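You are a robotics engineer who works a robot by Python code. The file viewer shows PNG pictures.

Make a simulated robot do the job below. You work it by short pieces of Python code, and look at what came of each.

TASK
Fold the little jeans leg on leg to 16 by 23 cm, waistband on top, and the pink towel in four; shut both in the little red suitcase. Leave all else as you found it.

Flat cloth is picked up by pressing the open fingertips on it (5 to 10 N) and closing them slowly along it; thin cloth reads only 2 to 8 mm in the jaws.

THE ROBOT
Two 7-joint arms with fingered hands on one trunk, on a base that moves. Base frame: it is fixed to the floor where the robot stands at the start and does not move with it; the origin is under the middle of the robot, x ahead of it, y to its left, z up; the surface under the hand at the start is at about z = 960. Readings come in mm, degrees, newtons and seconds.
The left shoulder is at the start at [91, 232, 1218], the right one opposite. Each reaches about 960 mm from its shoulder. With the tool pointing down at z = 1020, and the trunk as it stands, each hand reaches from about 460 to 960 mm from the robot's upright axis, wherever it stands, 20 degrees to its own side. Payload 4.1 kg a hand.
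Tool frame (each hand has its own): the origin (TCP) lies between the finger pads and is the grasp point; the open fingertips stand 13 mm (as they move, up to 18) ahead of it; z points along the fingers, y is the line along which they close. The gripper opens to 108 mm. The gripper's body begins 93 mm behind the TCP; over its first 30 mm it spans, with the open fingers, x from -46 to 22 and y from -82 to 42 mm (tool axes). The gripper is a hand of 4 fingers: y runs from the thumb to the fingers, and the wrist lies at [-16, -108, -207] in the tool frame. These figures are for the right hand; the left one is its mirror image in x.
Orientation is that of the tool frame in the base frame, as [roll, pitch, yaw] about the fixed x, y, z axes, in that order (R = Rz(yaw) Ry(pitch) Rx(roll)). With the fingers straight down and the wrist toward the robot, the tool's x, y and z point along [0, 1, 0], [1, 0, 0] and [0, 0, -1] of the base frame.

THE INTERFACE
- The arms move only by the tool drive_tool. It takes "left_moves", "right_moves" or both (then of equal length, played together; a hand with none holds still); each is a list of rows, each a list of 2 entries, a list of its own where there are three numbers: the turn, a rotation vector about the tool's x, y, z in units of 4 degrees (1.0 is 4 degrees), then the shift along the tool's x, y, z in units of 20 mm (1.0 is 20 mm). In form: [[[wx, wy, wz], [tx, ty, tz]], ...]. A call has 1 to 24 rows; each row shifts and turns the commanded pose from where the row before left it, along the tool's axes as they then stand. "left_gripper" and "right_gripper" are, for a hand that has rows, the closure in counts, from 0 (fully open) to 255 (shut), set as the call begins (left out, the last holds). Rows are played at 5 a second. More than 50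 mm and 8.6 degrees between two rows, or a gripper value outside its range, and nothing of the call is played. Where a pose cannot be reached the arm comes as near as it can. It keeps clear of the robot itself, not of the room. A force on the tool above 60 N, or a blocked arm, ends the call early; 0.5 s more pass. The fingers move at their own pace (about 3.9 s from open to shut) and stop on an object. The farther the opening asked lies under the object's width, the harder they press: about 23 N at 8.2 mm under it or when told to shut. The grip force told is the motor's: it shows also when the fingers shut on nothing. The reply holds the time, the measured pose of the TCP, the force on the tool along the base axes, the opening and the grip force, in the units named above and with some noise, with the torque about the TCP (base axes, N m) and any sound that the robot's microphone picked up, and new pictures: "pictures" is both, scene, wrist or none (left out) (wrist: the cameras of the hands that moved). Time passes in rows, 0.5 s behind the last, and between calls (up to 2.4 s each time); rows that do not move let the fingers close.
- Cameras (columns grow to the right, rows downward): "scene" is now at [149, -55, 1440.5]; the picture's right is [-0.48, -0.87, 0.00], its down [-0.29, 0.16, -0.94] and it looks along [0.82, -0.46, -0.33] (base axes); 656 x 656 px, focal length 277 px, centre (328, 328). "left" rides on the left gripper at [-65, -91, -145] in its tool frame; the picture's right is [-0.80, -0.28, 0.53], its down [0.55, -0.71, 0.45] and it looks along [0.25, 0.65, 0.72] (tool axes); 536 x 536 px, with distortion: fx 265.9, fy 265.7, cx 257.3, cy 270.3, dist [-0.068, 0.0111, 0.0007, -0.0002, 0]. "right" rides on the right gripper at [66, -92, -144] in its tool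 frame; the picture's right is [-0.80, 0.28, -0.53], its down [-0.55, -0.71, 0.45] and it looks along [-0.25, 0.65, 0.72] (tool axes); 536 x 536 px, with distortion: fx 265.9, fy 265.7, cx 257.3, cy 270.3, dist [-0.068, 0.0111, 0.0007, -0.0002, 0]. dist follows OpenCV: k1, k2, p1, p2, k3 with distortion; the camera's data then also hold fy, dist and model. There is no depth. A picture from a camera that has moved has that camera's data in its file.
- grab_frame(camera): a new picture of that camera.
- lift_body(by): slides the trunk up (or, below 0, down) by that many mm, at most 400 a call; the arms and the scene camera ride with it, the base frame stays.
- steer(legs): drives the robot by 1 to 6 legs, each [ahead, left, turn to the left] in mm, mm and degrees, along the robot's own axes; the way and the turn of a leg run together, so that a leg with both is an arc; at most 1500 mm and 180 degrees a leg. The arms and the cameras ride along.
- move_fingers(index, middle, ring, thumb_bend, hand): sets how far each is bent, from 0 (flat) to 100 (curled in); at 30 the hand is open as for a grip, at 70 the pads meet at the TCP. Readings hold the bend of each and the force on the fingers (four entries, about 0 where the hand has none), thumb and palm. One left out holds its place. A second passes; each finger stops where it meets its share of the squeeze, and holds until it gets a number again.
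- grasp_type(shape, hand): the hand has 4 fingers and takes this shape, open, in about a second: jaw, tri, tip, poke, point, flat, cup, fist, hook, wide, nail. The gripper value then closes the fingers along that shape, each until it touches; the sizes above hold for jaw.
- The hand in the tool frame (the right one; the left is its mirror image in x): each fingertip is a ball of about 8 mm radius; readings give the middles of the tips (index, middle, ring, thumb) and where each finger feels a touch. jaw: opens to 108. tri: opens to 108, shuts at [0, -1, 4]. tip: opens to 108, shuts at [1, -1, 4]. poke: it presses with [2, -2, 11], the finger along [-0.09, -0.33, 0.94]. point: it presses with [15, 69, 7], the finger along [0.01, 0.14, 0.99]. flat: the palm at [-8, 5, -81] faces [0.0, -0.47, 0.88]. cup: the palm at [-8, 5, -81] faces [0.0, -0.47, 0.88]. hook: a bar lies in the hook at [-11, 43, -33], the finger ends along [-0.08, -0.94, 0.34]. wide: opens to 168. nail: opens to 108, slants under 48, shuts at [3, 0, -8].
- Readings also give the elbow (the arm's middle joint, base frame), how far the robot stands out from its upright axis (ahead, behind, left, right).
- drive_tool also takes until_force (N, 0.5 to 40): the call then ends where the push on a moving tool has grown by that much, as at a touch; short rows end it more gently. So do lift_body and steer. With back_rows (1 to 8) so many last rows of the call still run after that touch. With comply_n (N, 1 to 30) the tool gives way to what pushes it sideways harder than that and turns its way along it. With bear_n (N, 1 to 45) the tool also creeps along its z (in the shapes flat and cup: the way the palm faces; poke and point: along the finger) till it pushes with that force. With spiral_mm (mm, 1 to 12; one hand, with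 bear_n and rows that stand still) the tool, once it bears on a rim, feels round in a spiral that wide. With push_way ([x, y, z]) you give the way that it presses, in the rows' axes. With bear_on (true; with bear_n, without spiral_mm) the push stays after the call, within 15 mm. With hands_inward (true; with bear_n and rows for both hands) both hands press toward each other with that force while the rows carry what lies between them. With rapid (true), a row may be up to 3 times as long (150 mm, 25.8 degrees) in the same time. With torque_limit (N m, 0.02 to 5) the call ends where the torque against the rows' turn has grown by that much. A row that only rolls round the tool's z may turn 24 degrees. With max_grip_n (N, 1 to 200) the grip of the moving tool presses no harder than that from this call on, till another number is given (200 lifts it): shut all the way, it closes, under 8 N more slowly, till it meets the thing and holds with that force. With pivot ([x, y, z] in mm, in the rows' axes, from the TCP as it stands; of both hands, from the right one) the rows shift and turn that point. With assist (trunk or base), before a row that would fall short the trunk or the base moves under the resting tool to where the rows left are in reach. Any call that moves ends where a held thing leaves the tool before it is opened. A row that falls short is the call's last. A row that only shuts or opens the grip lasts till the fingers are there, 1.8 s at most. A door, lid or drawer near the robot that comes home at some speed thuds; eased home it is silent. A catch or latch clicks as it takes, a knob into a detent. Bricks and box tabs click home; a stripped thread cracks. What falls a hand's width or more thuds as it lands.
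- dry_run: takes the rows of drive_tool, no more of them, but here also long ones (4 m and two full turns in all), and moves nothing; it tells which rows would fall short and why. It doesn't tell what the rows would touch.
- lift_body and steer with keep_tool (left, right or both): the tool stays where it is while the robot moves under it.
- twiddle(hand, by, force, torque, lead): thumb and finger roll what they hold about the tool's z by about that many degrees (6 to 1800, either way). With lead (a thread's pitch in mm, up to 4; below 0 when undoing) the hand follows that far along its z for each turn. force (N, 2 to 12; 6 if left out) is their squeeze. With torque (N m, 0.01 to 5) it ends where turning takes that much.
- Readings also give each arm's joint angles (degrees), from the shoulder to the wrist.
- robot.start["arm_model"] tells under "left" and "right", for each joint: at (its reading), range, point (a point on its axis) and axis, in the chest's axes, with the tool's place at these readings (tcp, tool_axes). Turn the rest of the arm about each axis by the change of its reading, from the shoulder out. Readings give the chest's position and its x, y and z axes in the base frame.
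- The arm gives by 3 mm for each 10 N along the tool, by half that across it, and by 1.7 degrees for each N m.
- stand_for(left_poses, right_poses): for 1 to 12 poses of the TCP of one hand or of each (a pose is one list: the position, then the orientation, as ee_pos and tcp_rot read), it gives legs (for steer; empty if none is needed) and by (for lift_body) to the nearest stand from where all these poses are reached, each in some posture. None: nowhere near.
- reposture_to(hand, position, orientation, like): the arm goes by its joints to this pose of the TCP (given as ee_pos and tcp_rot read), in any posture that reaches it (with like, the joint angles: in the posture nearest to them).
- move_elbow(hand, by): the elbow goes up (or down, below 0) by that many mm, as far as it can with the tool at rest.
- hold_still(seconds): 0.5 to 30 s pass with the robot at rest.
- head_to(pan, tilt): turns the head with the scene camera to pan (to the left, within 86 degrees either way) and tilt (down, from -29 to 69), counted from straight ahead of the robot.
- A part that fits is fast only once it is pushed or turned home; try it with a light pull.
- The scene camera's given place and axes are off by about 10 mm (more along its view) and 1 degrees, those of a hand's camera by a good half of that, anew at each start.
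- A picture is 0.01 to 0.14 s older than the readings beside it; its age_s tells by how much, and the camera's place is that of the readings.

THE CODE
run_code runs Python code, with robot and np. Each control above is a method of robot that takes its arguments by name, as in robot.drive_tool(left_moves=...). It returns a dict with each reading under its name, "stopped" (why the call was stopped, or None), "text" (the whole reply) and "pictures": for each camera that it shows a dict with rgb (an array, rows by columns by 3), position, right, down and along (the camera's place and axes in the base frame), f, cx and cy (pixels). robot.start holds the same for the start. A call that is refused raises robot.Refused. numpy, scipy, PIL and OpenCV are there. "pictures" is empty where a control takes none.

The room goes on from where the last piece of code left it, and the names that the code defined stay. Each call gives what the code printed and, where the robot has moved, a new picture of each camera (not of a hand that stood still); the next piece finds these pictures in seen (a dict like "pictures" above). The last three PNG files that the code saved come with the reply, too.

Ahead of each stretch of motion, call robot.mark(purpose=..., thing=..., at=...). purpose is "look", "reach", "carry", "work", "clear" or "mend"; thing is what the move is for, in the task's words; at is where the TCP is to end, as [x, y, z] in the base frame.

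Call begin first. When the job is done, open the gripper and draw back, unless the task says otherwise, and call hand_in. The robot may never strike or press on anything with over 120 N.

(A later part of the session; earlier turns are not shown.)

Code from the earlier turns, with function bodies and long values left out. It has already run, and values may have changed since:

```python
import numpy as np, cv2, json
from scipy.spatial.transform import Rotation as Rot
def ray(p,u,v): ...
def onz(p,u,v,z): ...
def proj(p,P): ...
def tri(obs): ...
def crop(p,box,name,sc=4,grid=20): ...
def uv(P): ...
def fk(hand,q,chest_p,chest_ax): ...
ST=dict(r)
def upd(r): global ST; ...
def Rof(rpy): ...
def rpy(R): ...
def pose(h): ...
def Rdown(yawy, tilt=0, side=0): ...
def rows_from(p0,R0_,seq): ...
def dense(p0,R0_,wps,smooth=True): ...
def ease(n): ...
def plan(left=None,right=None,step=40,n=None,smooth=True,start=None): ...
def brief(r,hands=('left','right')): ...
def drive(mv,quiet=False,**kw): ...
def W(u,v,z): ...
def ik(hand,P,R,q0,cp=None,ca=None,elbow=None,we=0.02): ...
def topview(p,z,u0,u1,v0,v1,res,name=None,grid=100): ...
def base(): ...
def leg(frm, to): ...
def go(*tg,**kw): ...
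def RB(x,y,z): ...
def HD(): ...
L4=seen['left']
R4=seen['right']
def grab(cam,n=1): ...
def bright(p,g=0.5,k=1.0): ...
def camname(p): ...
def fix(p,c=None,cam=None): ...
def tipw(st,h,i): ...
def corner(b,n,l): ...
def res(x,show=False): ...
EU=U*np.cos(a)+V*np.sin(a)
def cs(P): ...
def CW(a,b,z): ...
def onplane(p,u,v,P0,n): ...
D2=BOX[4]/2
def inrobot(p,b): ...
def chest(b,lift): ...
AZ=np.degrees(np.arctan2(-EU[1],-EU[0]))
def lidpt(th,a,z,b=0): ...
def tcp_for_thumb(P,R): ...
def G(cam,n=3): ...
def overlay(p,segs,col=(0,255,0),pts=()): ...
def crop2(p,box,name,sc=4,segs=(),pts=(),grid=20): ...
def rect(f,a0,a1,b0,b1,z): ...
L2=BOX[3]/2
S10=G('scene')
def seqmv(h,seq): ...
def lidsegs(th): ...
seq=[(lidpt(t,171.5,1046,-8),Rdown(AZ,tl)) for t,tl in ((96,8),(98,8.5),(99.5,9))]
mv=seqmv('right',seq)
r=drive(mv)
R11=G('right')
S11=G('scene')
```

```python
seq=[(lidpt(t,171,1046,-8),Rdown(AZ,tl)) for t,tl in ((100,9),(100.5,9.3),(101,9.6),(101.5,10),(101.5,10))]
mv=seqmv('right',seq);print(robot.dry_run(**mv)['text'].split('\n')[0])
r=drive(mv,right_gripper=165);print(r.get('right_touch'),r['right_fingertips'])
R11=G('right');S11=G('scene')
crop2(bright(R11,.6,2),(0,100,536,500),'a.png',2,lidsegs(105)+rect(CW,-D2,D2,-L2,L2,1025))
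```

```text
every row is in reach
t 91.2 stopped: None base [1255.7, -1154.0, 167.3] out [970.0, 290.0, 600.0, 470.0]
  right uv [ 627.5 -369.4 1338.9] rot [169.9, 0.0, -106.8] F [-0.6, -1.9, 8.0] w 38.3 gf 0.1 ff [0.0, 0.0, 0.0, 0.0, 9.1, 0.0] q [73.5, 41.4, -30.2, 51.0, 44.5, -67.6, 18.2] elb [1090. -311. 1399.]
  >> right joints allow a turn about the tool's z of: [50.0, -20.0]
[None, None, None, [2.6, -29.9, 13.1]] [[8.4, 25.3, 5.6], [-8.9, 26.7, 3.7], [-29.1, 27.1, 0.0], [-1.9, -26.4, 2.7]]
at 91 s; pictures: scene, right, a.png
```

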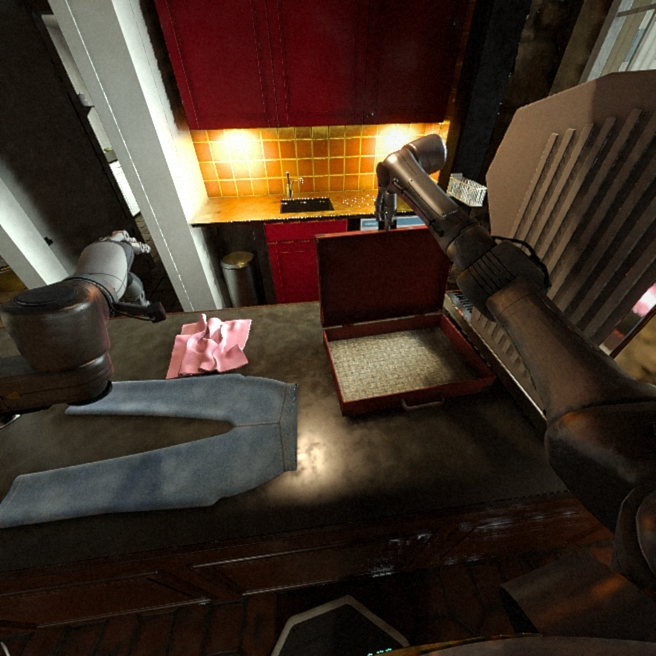

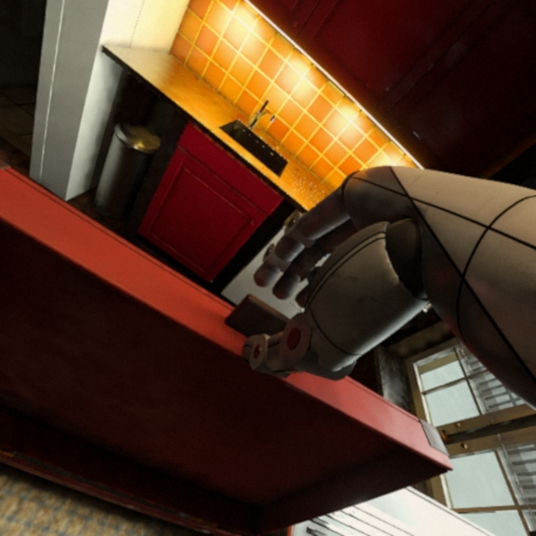

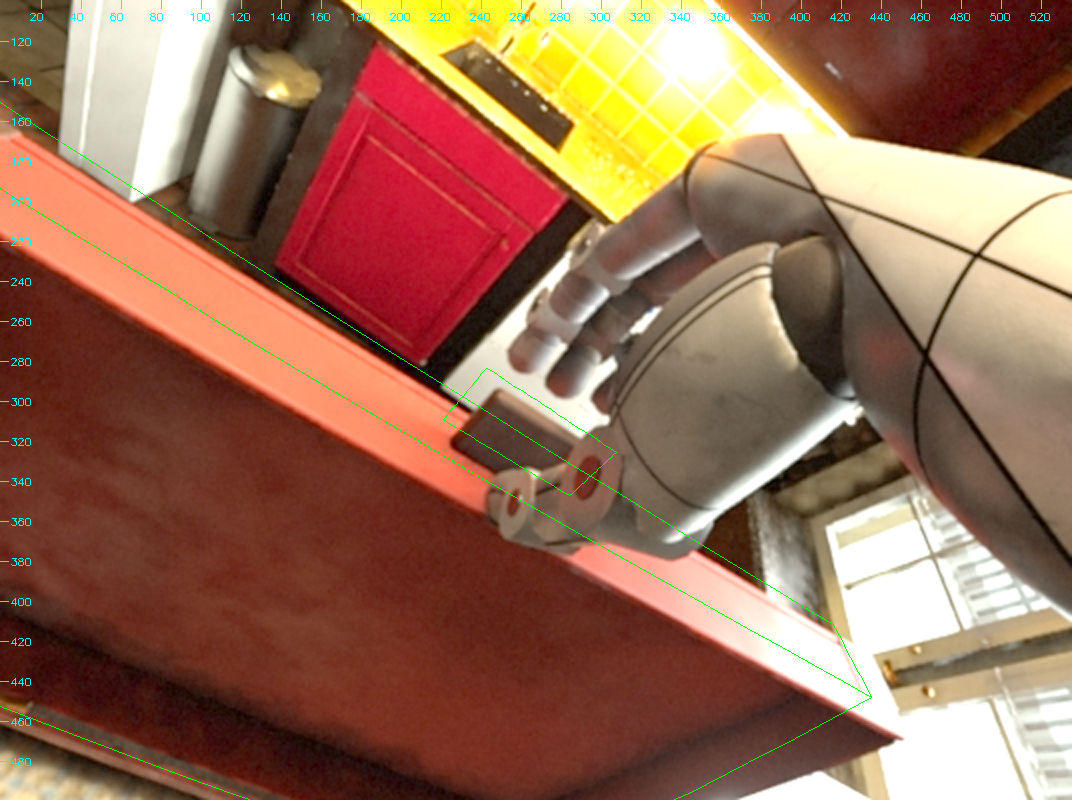

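```python
p,R=pose('right');piv=p+R@np.array([0,26,4.])
seq=[]
for tl in (7,4,2):
    Q=Rdown(AZ,tl);seq.append((piv-Q@np.array([0,26,4.])+np.array([0,0,0.5]),Q))
mv=seqmv('right',seq);print(robot.dry_run(**mv)['text'].split('\n')[0])
r=drive(mv);print(r.get('right_touch'),r['right_fingertips'])
R11=G('right');S11=G('scene')
crop2(bright(R11,.6,2),(0,100,536,500),'a.png',2,lidsegs(105)+rect(CW,-D2,D2,-L2,L2,1025))
```

```text
every row is in reach
t 92.3 stopped: None base [1255.7, -1154.0, 167.3] out [970.0, 290.0, 600.0, 450.0]
  right uv [ 623.9 -366.5 1338.1] rot [177.9, -0.1, -106.9] F [-0.3, -0.7, -0.8] w 36.7 gf 0.1 ff [0.3, 0.1, 0.1, 0.0, 0.1, 0.0] q [86.2, 35.9, -37.1, 25.5, 53.4, -67.2, 7.1] elb [1077. -374. 1464.]
  >> right joints allow a turn about the tool's z of: [30.0, 0.0]
None [[8.3, 27.2, 4.8], [-9.4, 27.7, 5.1], [-28.0, 28.1, -0.2], [-3.1, -29.7, 3.4]]
at 92 s; pictures: scene, right, a.png
```

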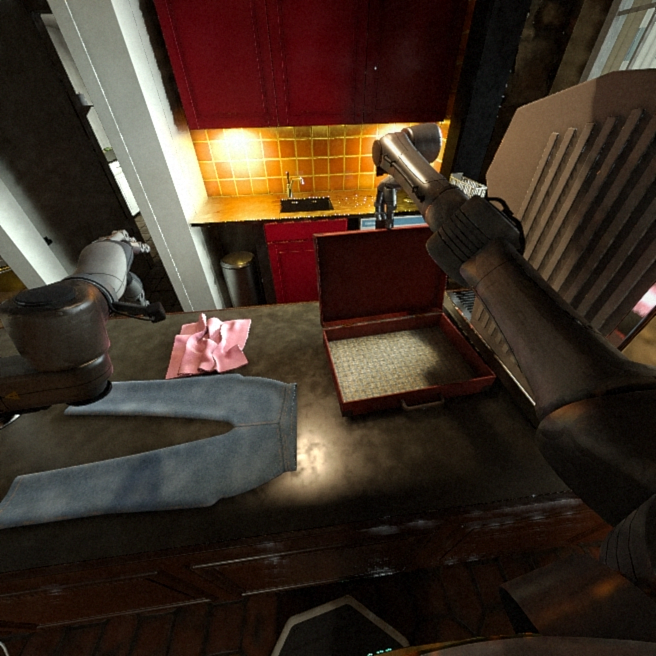

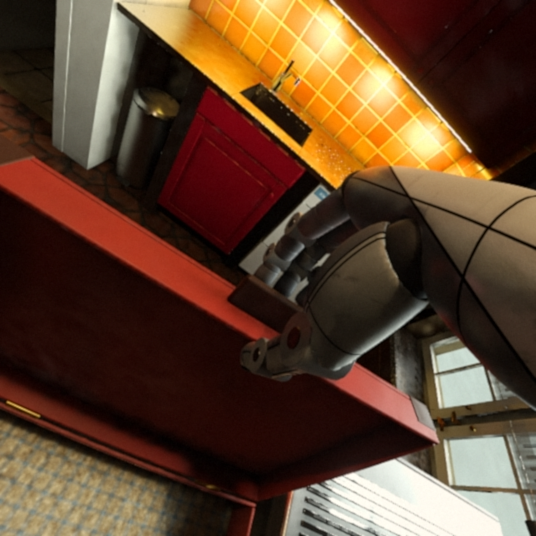

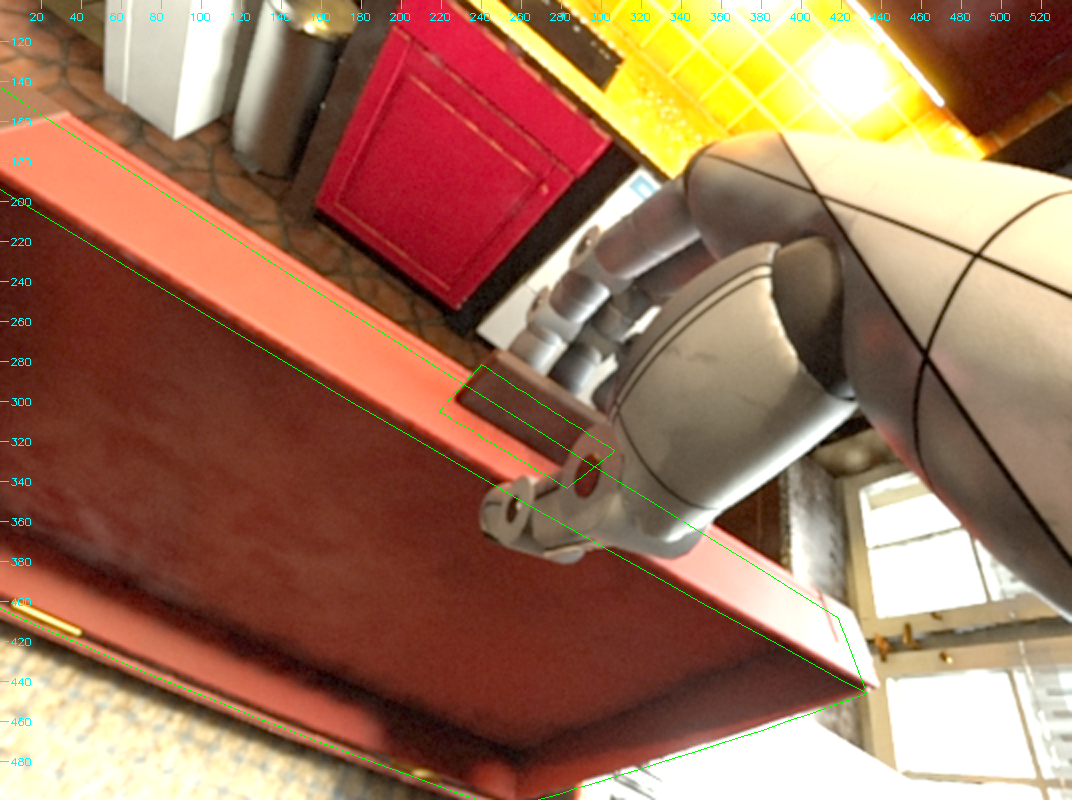

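```python
p,R=pose('right')
seq=[(p+np.array([0,0,-dz]),R) for dz in(3,5,7,8,9,9,9)]
r=drive(seqmv('right',seq),right_gripper=85);print(r.get('right_touch'),r['right_fingertips'])
R11=G('right');S11=G('scene')
crop2(bright(R11,.6,2),(0,100,536,500),'a.png',2,lidsegs(108)+rect(CW,-D2,D2,-L2,L2,1025))
```

```text
t 94.3 stopped: None base [1255.7, -1154.0, 167.3] out [980.0, 290.0, 600.0, 450.0]
  right uv [ 623.4 -367.3 1329.6] rot [177.9, -0.1, -106.9] F [0.8, -0.8, 0.1] w 74.2 gf 0.1 ff [0.1, 0.0, 0.1, 0.0, 0.1, 0.0] q [84.9, 36.0, -36.5, 26.9, 52.7, -66.9, 7.8] elb [1077. -371. 1456.]
  >> right joints allow a turn about the tool's z of: [30.0, 0.0]
None [[8.4, 44.1, 5.0], [-9.2, 44.5, 5.4], [-28.0, 44.1, -0.4], [-5.0, -44.6, 2.6]]
at 94 s; pictures: scene, right, a.png
```

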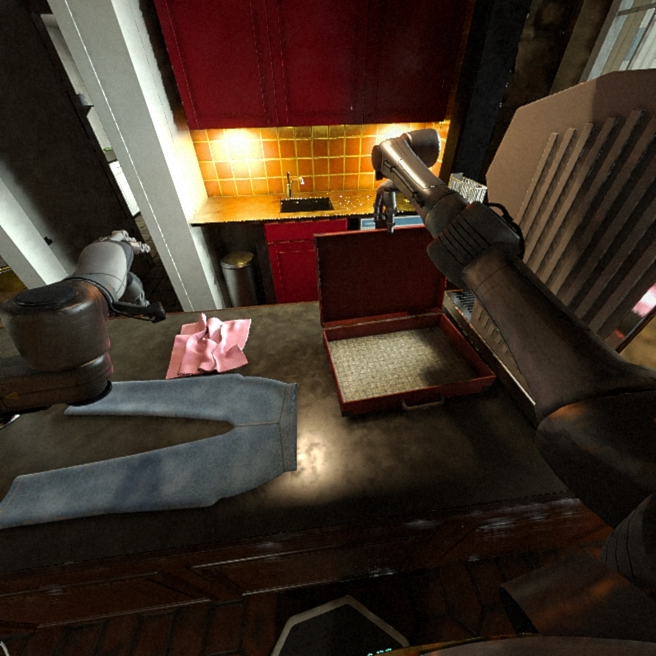

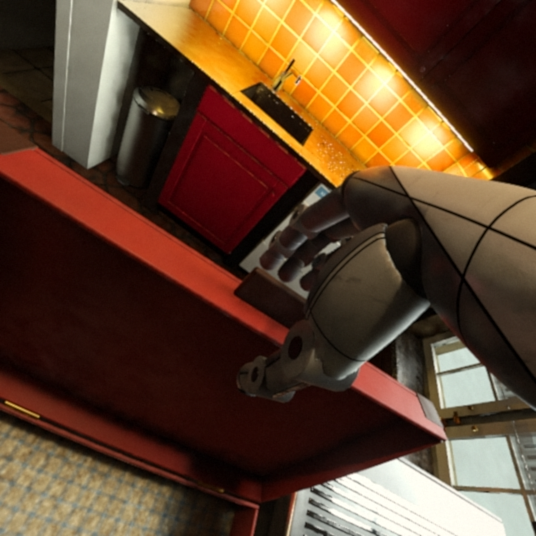

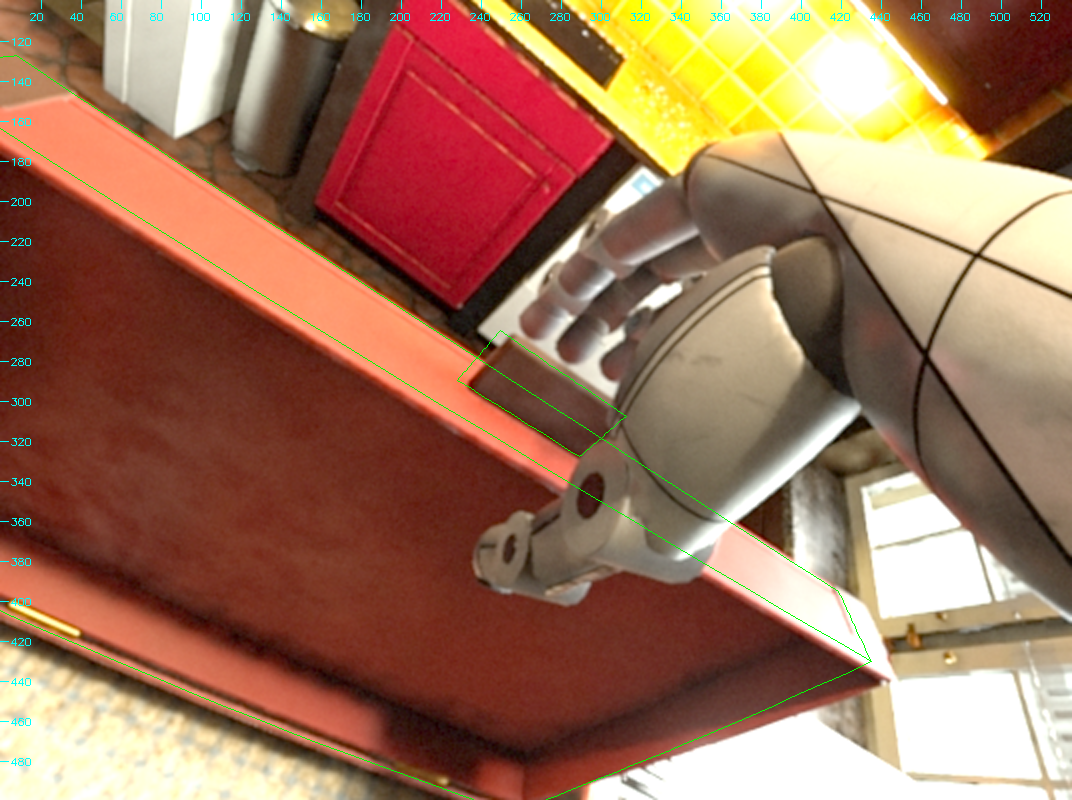

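```python
LID_OPEN=pose('right');LID_BASE=base().copy();LID_Q=list(ST['right_joint angles'])
p,R=pose('right')
AZC=180-20.6
end=W(1000,-480,1260)
robot.mark(purpose="clear",thing="the lid of the little red suitcase",at=list(end))
mv=plan(right=[(p+np.array([0,0,40])+EU*4,Rdown(AZ,14)),(p+np.array([0,0,50])+EU*90,Rdown(AZ,18)),(W(880,-430,1330),Rdown(AZC,15)),(end,Rdown(AZC,10))],step=42)
print(len(mv['right_moves']),robot.dry_run(**mv)['text'].split('\n')[0])
r=drive(mv,pictures='both')
topview(bright(S10,.7,1.3),965,750,1300,-1400,-600,.7,'a.png',50);
```

```text
14 every row is in reach
t 98.1 stopped: None base [1255.7, -1154.0, 167.3] out [740.0, 290.0, 600.0, 560.0]
  right uv [1004.9 -481.1 1259.5] rot [169.9, 0.0, -110.9] F [-0.1, 0.6, -0.6] w 74.2 gf 0.1 ff [0.1, 0.0, 0.0, 0.0, 0.1, 0.0] q [37.6, 46.5, -28.7, 144.5, 27.5, -114.5, 67.3] elb [1204. -208. 1227.]
  >> right joints allow a turn about the tool's z of: [0.0, -270.0]
at 98 s; pictures: scene, right, a.png
```

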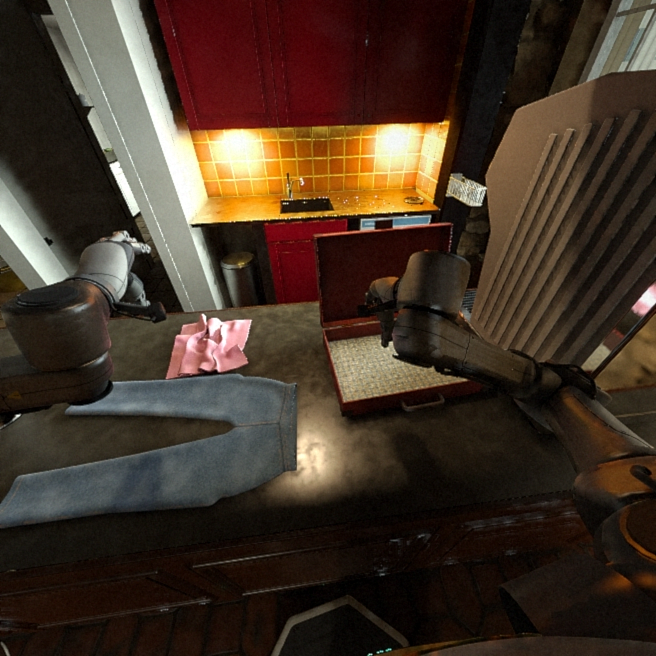

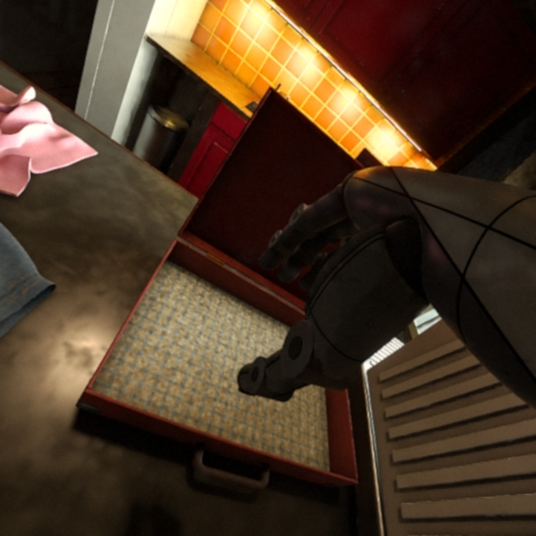

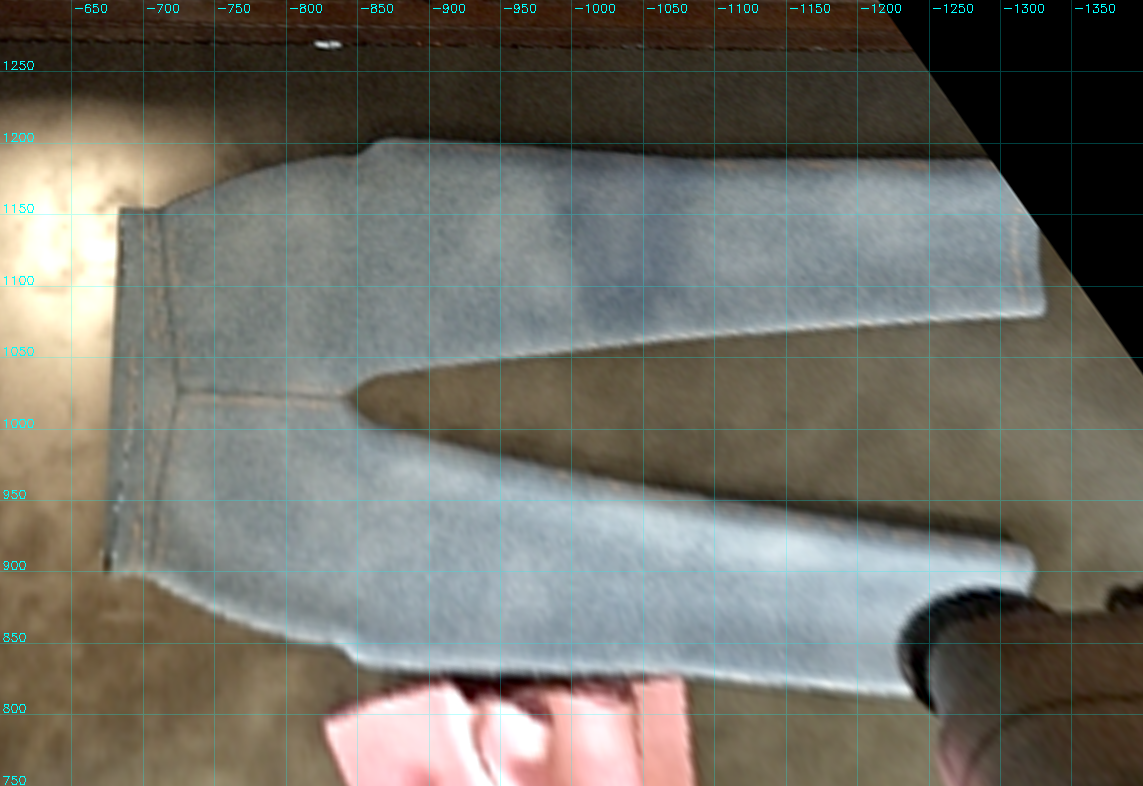

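```python
robot.mark(purpose="reach",thing="the far leg of the little jeans",at=list(W(850,-1000,1040)))
r=upd(robot.head_to(pan=0,tilt=50))
r=go((1620,-1000,178));brief(r)
S12=G('scene',4);L12=G('left');R12=G('right')
topview(bright(S12,.7,1.3),965,750,1300,-1400,-600,.7,'a.png',50);
```

```text
[[-19.93 363.55  -9.9 ]]
base uv [1621.61 -995.4   178.  ] stopped None out [740.0, 290.0, 600.0, 560.0]
t 101.8 stopped: None base [1167.7, -1502.3, 157.4] out [740.0, 290.0, 600.0, 560.0]
  left uv [  932.1 -1159.1  1370.5] rot [135.2, 0.1, -112.4] F [1.3, -3.2, 1.1] w 107.7 gf 0.1 ff [0.1, 0.0, 0.0, 0.1, 0.1, 0.0] q [72.6, 69.2, -77.5, 130.8, 0.5, -76.0, 99.5] elb [ 1261. -1508.  1444.]
  right uv [1080.4 -734.8 1259. ] rot [169.9, 0.0, -120.9] F [0.0, -0.7, -0.7] w 74.2 gf 0.1 ff [0.0, 0.0, 0.0, 0.0, 0.0, 0.0] q [37.6, 46.5, -28.8, 144.5, 27.4, -114.6, 67.2] elb [1324. -503. 1227.]
at 102 s; pictures: scene, right, left, a.png
```

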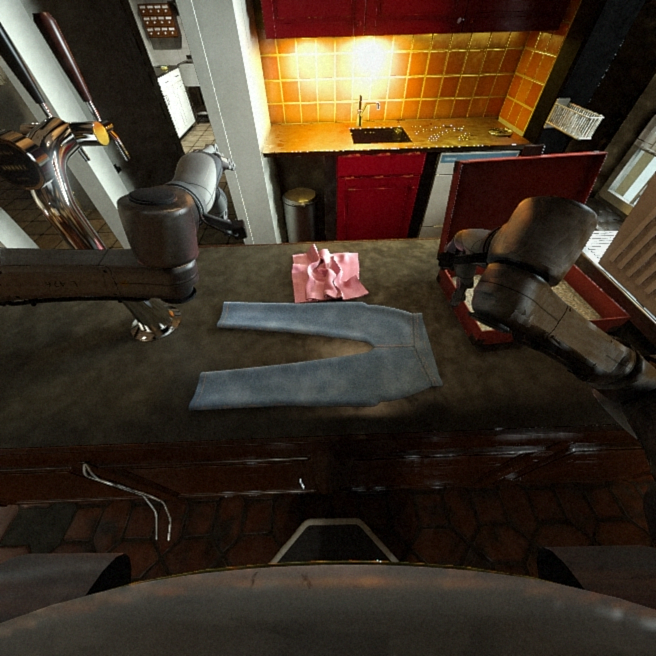

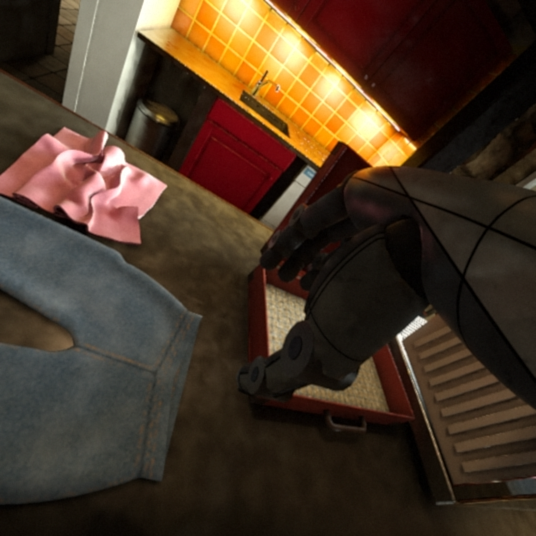

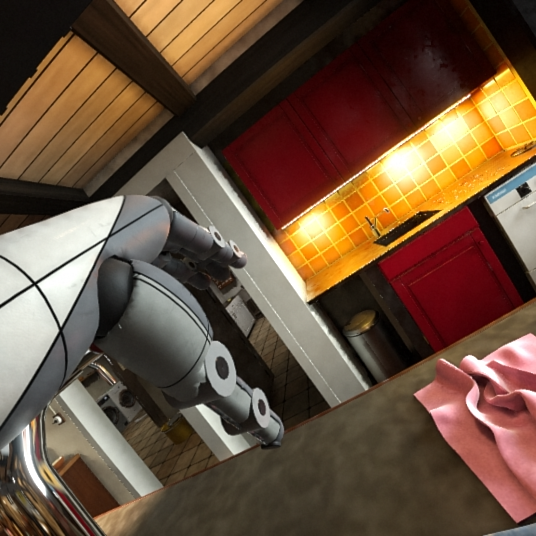

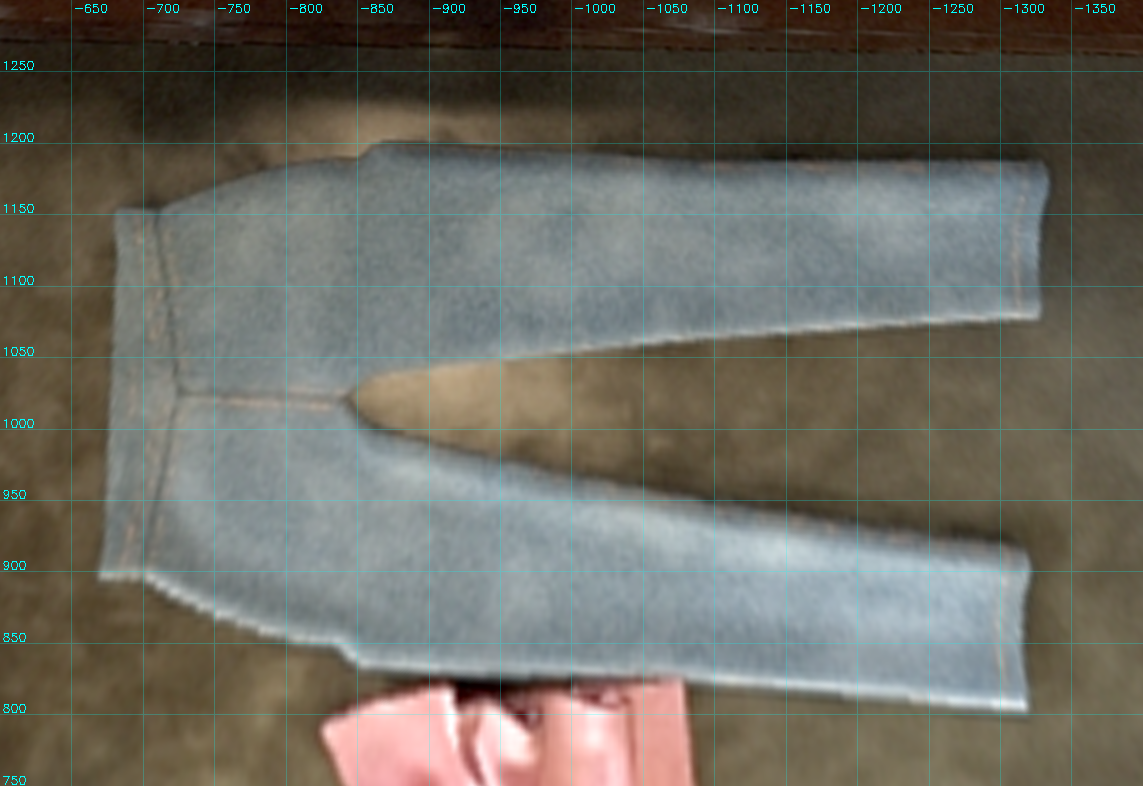

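```python
JO=W(1026,-676,0);JA=W(1000,-1325,0)-JO;JA/=np.linalg.norm(JA);JB=np.cross([0,0,1],JA)
print(uv(JA),uv(JB))
def J(l,w,z): return JO+JA*l+JB*w+np.array([0,0,z])
def js(P): P=np.array(P)-JO;return np.array([P@JA,P@JB,P[2]])
AZJ=np.degrees(np.arctan2(-JB[1],-JB[0]))
Rg=Rdown(AZJ,-2)
pr=J(62,-146+9,1005);pl=J(590,-183+9,1005)
robot.mark(purpose="reach",thing="the far leg of the little jeans",at=list(J(62,-137,975)))
mv=plan(left=[(J(560,-150,1120),Rdown(AZJ,10)),(pl,Rg)],right=[(J(62,-110,1090),Rdown(AZJ,2)),(pr,Rg)],step=38)
print(len(mv['left_moves']),robot.dry_run(**mv)['text'])
r=drive(mv,left_gripper=132,right_gripper=132,pictures='both')
def ftips(h): return [tipw(ST,h,i) for i in range(4)]
for h,n in(('left','a.png'),('right','b.png')):
    p=G(h);crop2(bright(p,.6,1.5),(90,180,450,480),n,3,[(t,np.array([t[0],t[1],962])) for t in ftips(h)],[np.array([t[0],t[1],962]) for t in ftips(h)])
    print(h,[js(t).round() for t in ftips(h)])
```

```text
[-0.04 -1.    0.  ] [ 1.   -0.04  0.  ]
13 every row is in reach
left fingertips at the last pose, as now bent (base frame): [[279.0, -1440.0, 999.0], [271.0, -1457.0, 999.0], [264.0, -1474.0, 1003.0], [385.0, -1502.0, 1005.0]]
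right fingertips at the last pose, as now bent (base frame): [[527.0, -989.0, 999.0], [534.0, -974.0, 999.0], [541.0, -956.0, 1004.0], [613.0, -1012.0, 1004.0]]
t 105.5 stopped: None base [1167.7, -1502.2, 157.4] out [850.0, 290.0, 540.0, 490.0]
  left uv [  828.5 -1261.1  1004. ] rot [-178.3, 0.0, -112.8] F [0.7, -0.9, 1.5] w 51.8 gf 0.0 ff [0.1, 0.2, 0.0, 0.0, 0.1, 0.0] q [66.8, 51.6, -93.1, 79.5, 46.9, -37.8, 70.0] elb [ 1208. -1436.  1356.]
  right uv [ 884.9 -734.6 1005.6] rot [-178.0, 0.1, -112.9] F [0.7, -0.9, 0.5] w 51.3 gf 0.1 ff [0.0, 0.1, 0.0, 0.0, 0.0, 0.0] q [39.3, 34.5, -41.8, 86.6, 26.5, -69.1, 46.3] elb [1297. -573. 1186.]
  >> left joints allow a turn about the tool's z of: [20.0, -90.0]
  >> right joints allow a turn about the tool's z of: [110.0, -90.0]
left [array([ 584., -208.,  999.]), array([ 602., -209.,  999.]), array([ 619., -208., 1002.]), array([ 596., -139., 1003.])]
right [array([  73., -171.,  999.]), array([  55., -172., 1000.]), array([  36., -172., 1005.]), array([  62., -104., 1004.])]
at 106 s; pictures: scene, right, left, a.png, b.png
```

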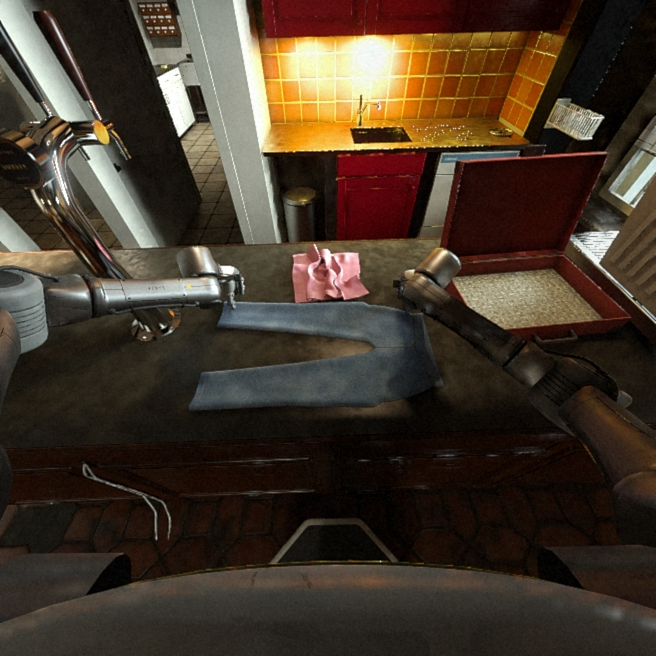

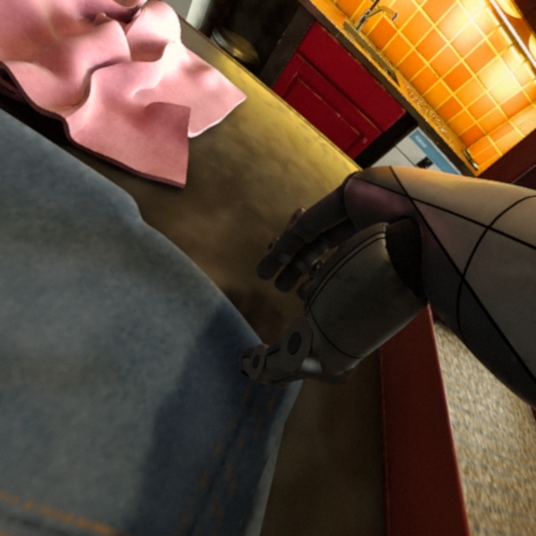

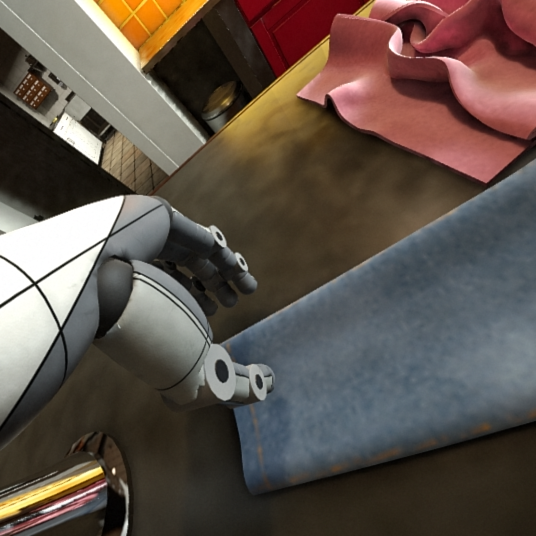

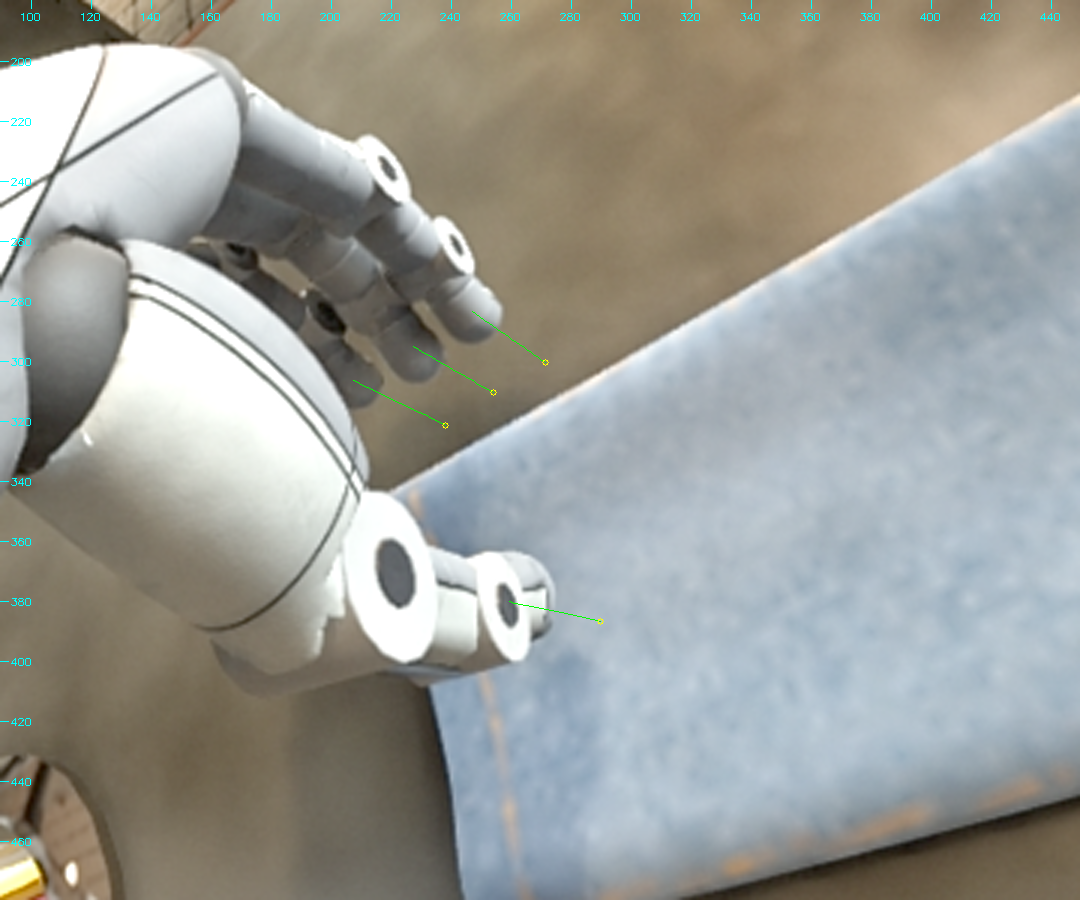

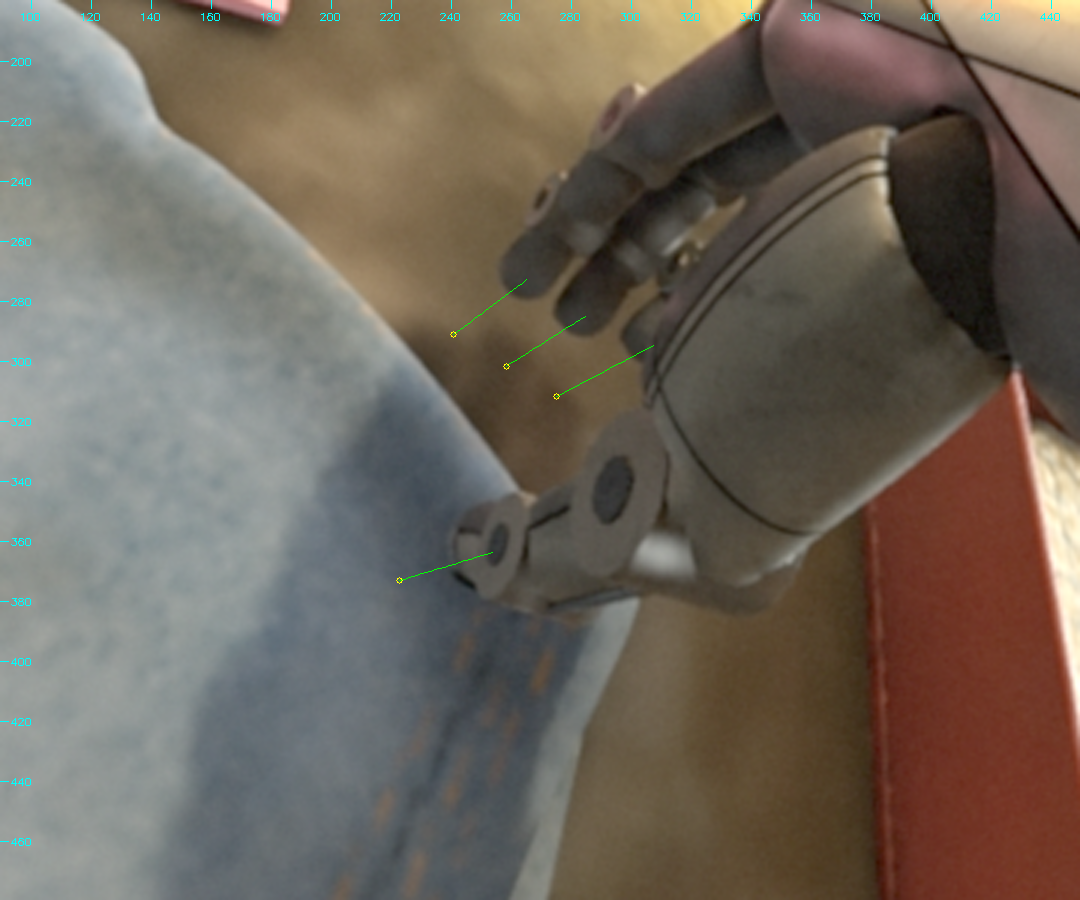

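```python
print('badge',uv(tri([(S12,15,165),(fix(L4),328,103),(fix(R4),256,154)])[0]))
def shift(left=None,right=None,n=1):
    # world-frame straight shifts, split into n equal rows
    mv={}
    for h,d in(('left',left),('right',right)):
        if d is not None:
            p,R=pose(h);mv[h+'_moves']=[[[0,0,0],list(map(float,R.T@np.array(d,float)/20/n))] for _ in range(n)]
    return mv
def cat(*ms): return {k:sum((m[k] for m in ms),[]) for k in ms[0]}
Z=np.array([0,0,1.])
r=drive(shift(Z*(981-ST['left_ee_pos'][2]),Z*(981-ST['right_ee_pos'][2]),2))
r=drive(shift(Z*0,Z*0,6),bear_n=6,pictures='wrist');print(r.get('left_touch'),r.get('right_touch'))
```

```text
badge [  967.71 -1472.96  1459.94]
t 106.4 stopped: None base [1167.7, -1502.2, 157.4] out [850.0, 290.0, 530.0, 490.0]
  left uv [  828.9 -1261.    981. ] rot [-178.1, 0.1, -112.9] F [-0.2, -0.7, 1.9] w 51.8 gf 0.0 ff [0.0, 0.1, 0.0, 0.1, 0.0, 0.1] q [64.8, 49.8, -92.9, 76.7, 45.7, -36.4, 70.0] elb [ 1208. -1429.  1340.]
  right uv [ 884.8 -734.5  980.8] rot [-177.9, 0.1, -112.9] F [-0.5, -0.8, 0.6] w 51.3 gf 0.0 ff [0.1, 0.0, 0.0, 0.0, 0.0, 0.1] q [38.3, 33.3, -42.5, 83.8, 25.1, -66.1, 46.1] elb [1301. -580. 1177.]
  >> left joints allow a turn about the tool's z of: [20.0, -90.0]
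  >> right joints allow a turn about the tool's z of: [100.0, -90.0]
t 108.1 stopped: None base [1167.7, -1502.2, 157.4] out [850.0, 290.0, 530.0, 480.0]
  left uv [  829.3 -1261.5   975.5] rot [-178.1, 0.1, -112.8] F [-0.5, -0.4, 2.4] w 51.8 gf 0.1 ff [0.0, 0.0, 0.0, 0.0, 0.0, 0.0] q [64.3, 49.2, -92.8, 75.7, 45.4, -35.9, 69.9] elb [ 1207. -1427.  1335.]
  right uv [ 885.1 -734.5  972.8] rot [-178.3, 0.1, -112.9] F [0.4, 0.4, 5.0] w 51.8 gf 0.0 ff [3.3, 0.9, 0.0, 0.0, 0.0, 0.0] q [37.8, 32.7, -42.7, 82.7, 24.2, -64.8, 46.2] elb [1302. -583. 1173.]
  >> left joints allow a turn about the tool's z of: [20.0, -90.0]
  >> right joints allow a turn about the tool's z of: [100.0, -90.0]
None [[13.0, 34.8, 12.7], [-14.2, 31.9, 13.1], None, None]
at 108 s; pictures: scene, right, left
```

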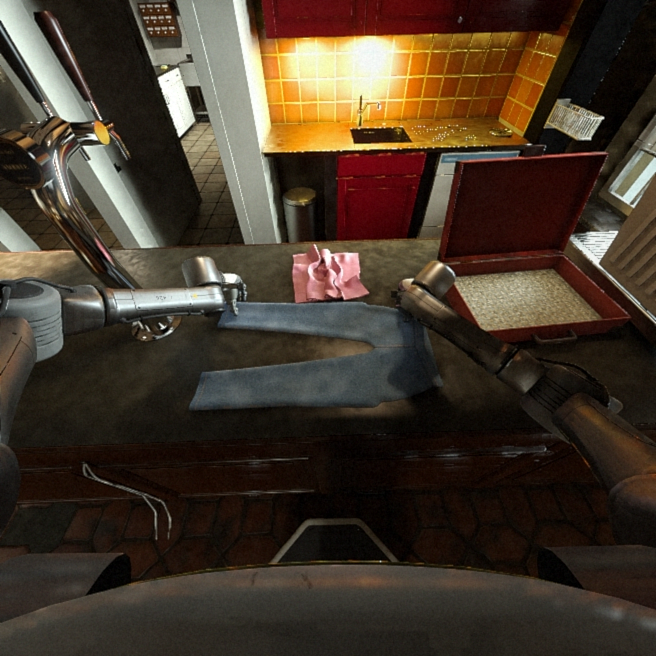

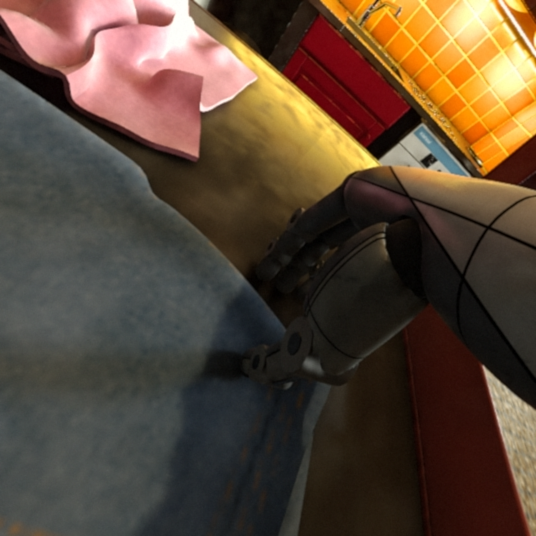

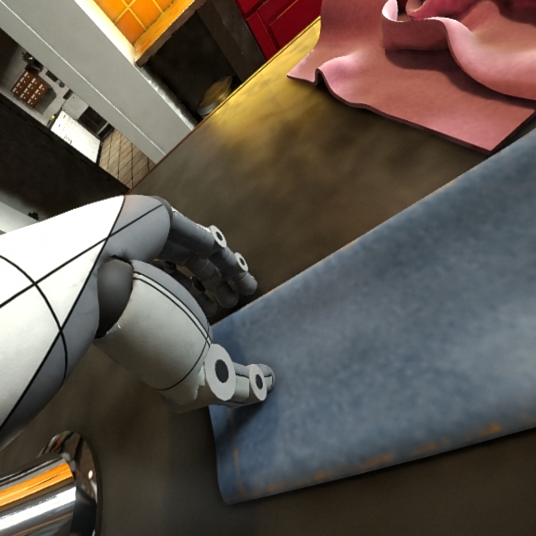

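```python
lv=[[[-1.0/4,0,0],[0,0,0]]]*2+[[[0,0,0],[0,0,0]]]*4
print(rpy(Rg@Rot.from_euler('x',-2,degrees=True).as_matrix()))
r=drive({'left_moves':lv,'right_moves':lv},bear_n=7);print(r.get('left_touch'),r.get('right_touch'))
```

```text
[-180.      0.   -112.89]
t 109.4 stopped: None base [1167.7, -1502.2, 157.4] out [850.0, 290.0, 530.0, 490.0]
  left uv [  829.5 -1260.9   972.8] rot [179.9, 0.1, -112.8] F [0.9, -0.5, 7.0] w 52.1 gf 0.1 ff [0.0, 0.0, 0.0, 0.0, 0.0, 0.0] q [62.5, 49.3, -91.5, 75.9, 40.7, -35.4, 72.7] elb [ 1213. -1431.  1327.]
  right uv [ 886.  -734.4  973. ] rot [-179.6, 0.1, -113.0] F [0.4, 0.2, 7.9] w 52.4 gf 0.0 ff [0.1, 0.1, 0.0, 0.0, 0.1, 0.0] q [37.1, 32.7, -42.7, 83.2, 22.6, -63.9, 46.8] elb [1306. -582. 1170.]
  >> left joints allow a turn about the tool's z of: [20.0, -90.0]
  >> right joints allow a turn about the tool's z of: [100.0, -90.0]
None None
at 109 s; pictures: scene
```

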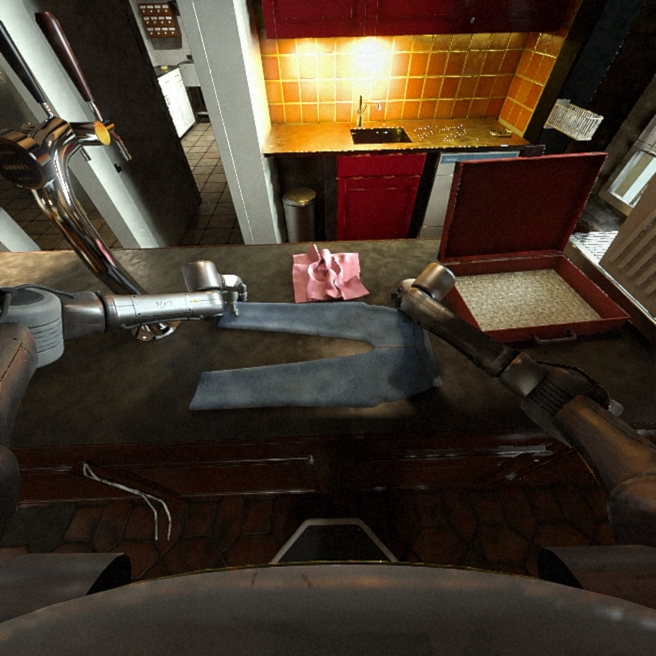

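```python
robot.mark(purpose="work",thing="fold the little jeans leg on leg",at=list(J(62,100,985)))
cl=[[[0,0,0],[0,-2.0/20,0]]]*9+[[[0,0,0],[0,0,0]]]*4
r=drive({'left_moves':cl,'right_moves':cl},bear_n=7,left_gripper=255,right_gripper=255,pictures='both');print(r.get('left_touch'),r.get('right_touch'))
for h,n in(('left','a.png'),('right','b.png')):
    p=G(h);crop(bright(p,.6,1.8),(150,220,400,440),n,4)
    print(h,[js(t).round() for t in ftips(h)])
```

```text
t 112.5 stopped: None base [1167.7, -1502.2, 157.4] out [810.0, 290.0, 550.0, 490.0]
  left uv [  847.8 -1261.    973.6] rot [179.8, 0.1, -112.9] F [0.1, -0.6, 5.9] w 0.0 gf 22.9 ff [0.0, 0.1, 0.1, 0.0, 0.0, 0.1] q [61.0, 51.6, -90.2, 80.6, 37.1, -37.4, 75.2] elb [ 1223. -1445.  1326.]
  right uv [ 904.2 -735.6  974. ] rot [-180.0, 0.1, -112.9] F [-0.2, -1.0, 6.1] w 0.0 gf 23.1 ff [0.0, 0.1, 0.0, 0.1, 0.0, 0.1] q [34.6, 33.8, -42.2, 87.7, 21.0, -65.4, 48.1] elb [1321. -573. 1163.]
  >> left joints allow a turn about the tool's z of: [20.0, -100.0]
  >> right joints allow a turn about the tool's z of: [110.0, -100.0]
None None
left [array([ 581., -156.,  970.]), array([ 606., -155.,  970.]), array([ 619., -153.,  974.]), array([ 591., -143.,  970.])]
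right [array([  74., -124.,  969.]), array([  54., -123.,  969.]), array([  37., -120.,  974.]), array([  65., -108.,  970.])]
at 113 s; pictures: scene, right, left, a.png, b.png
```

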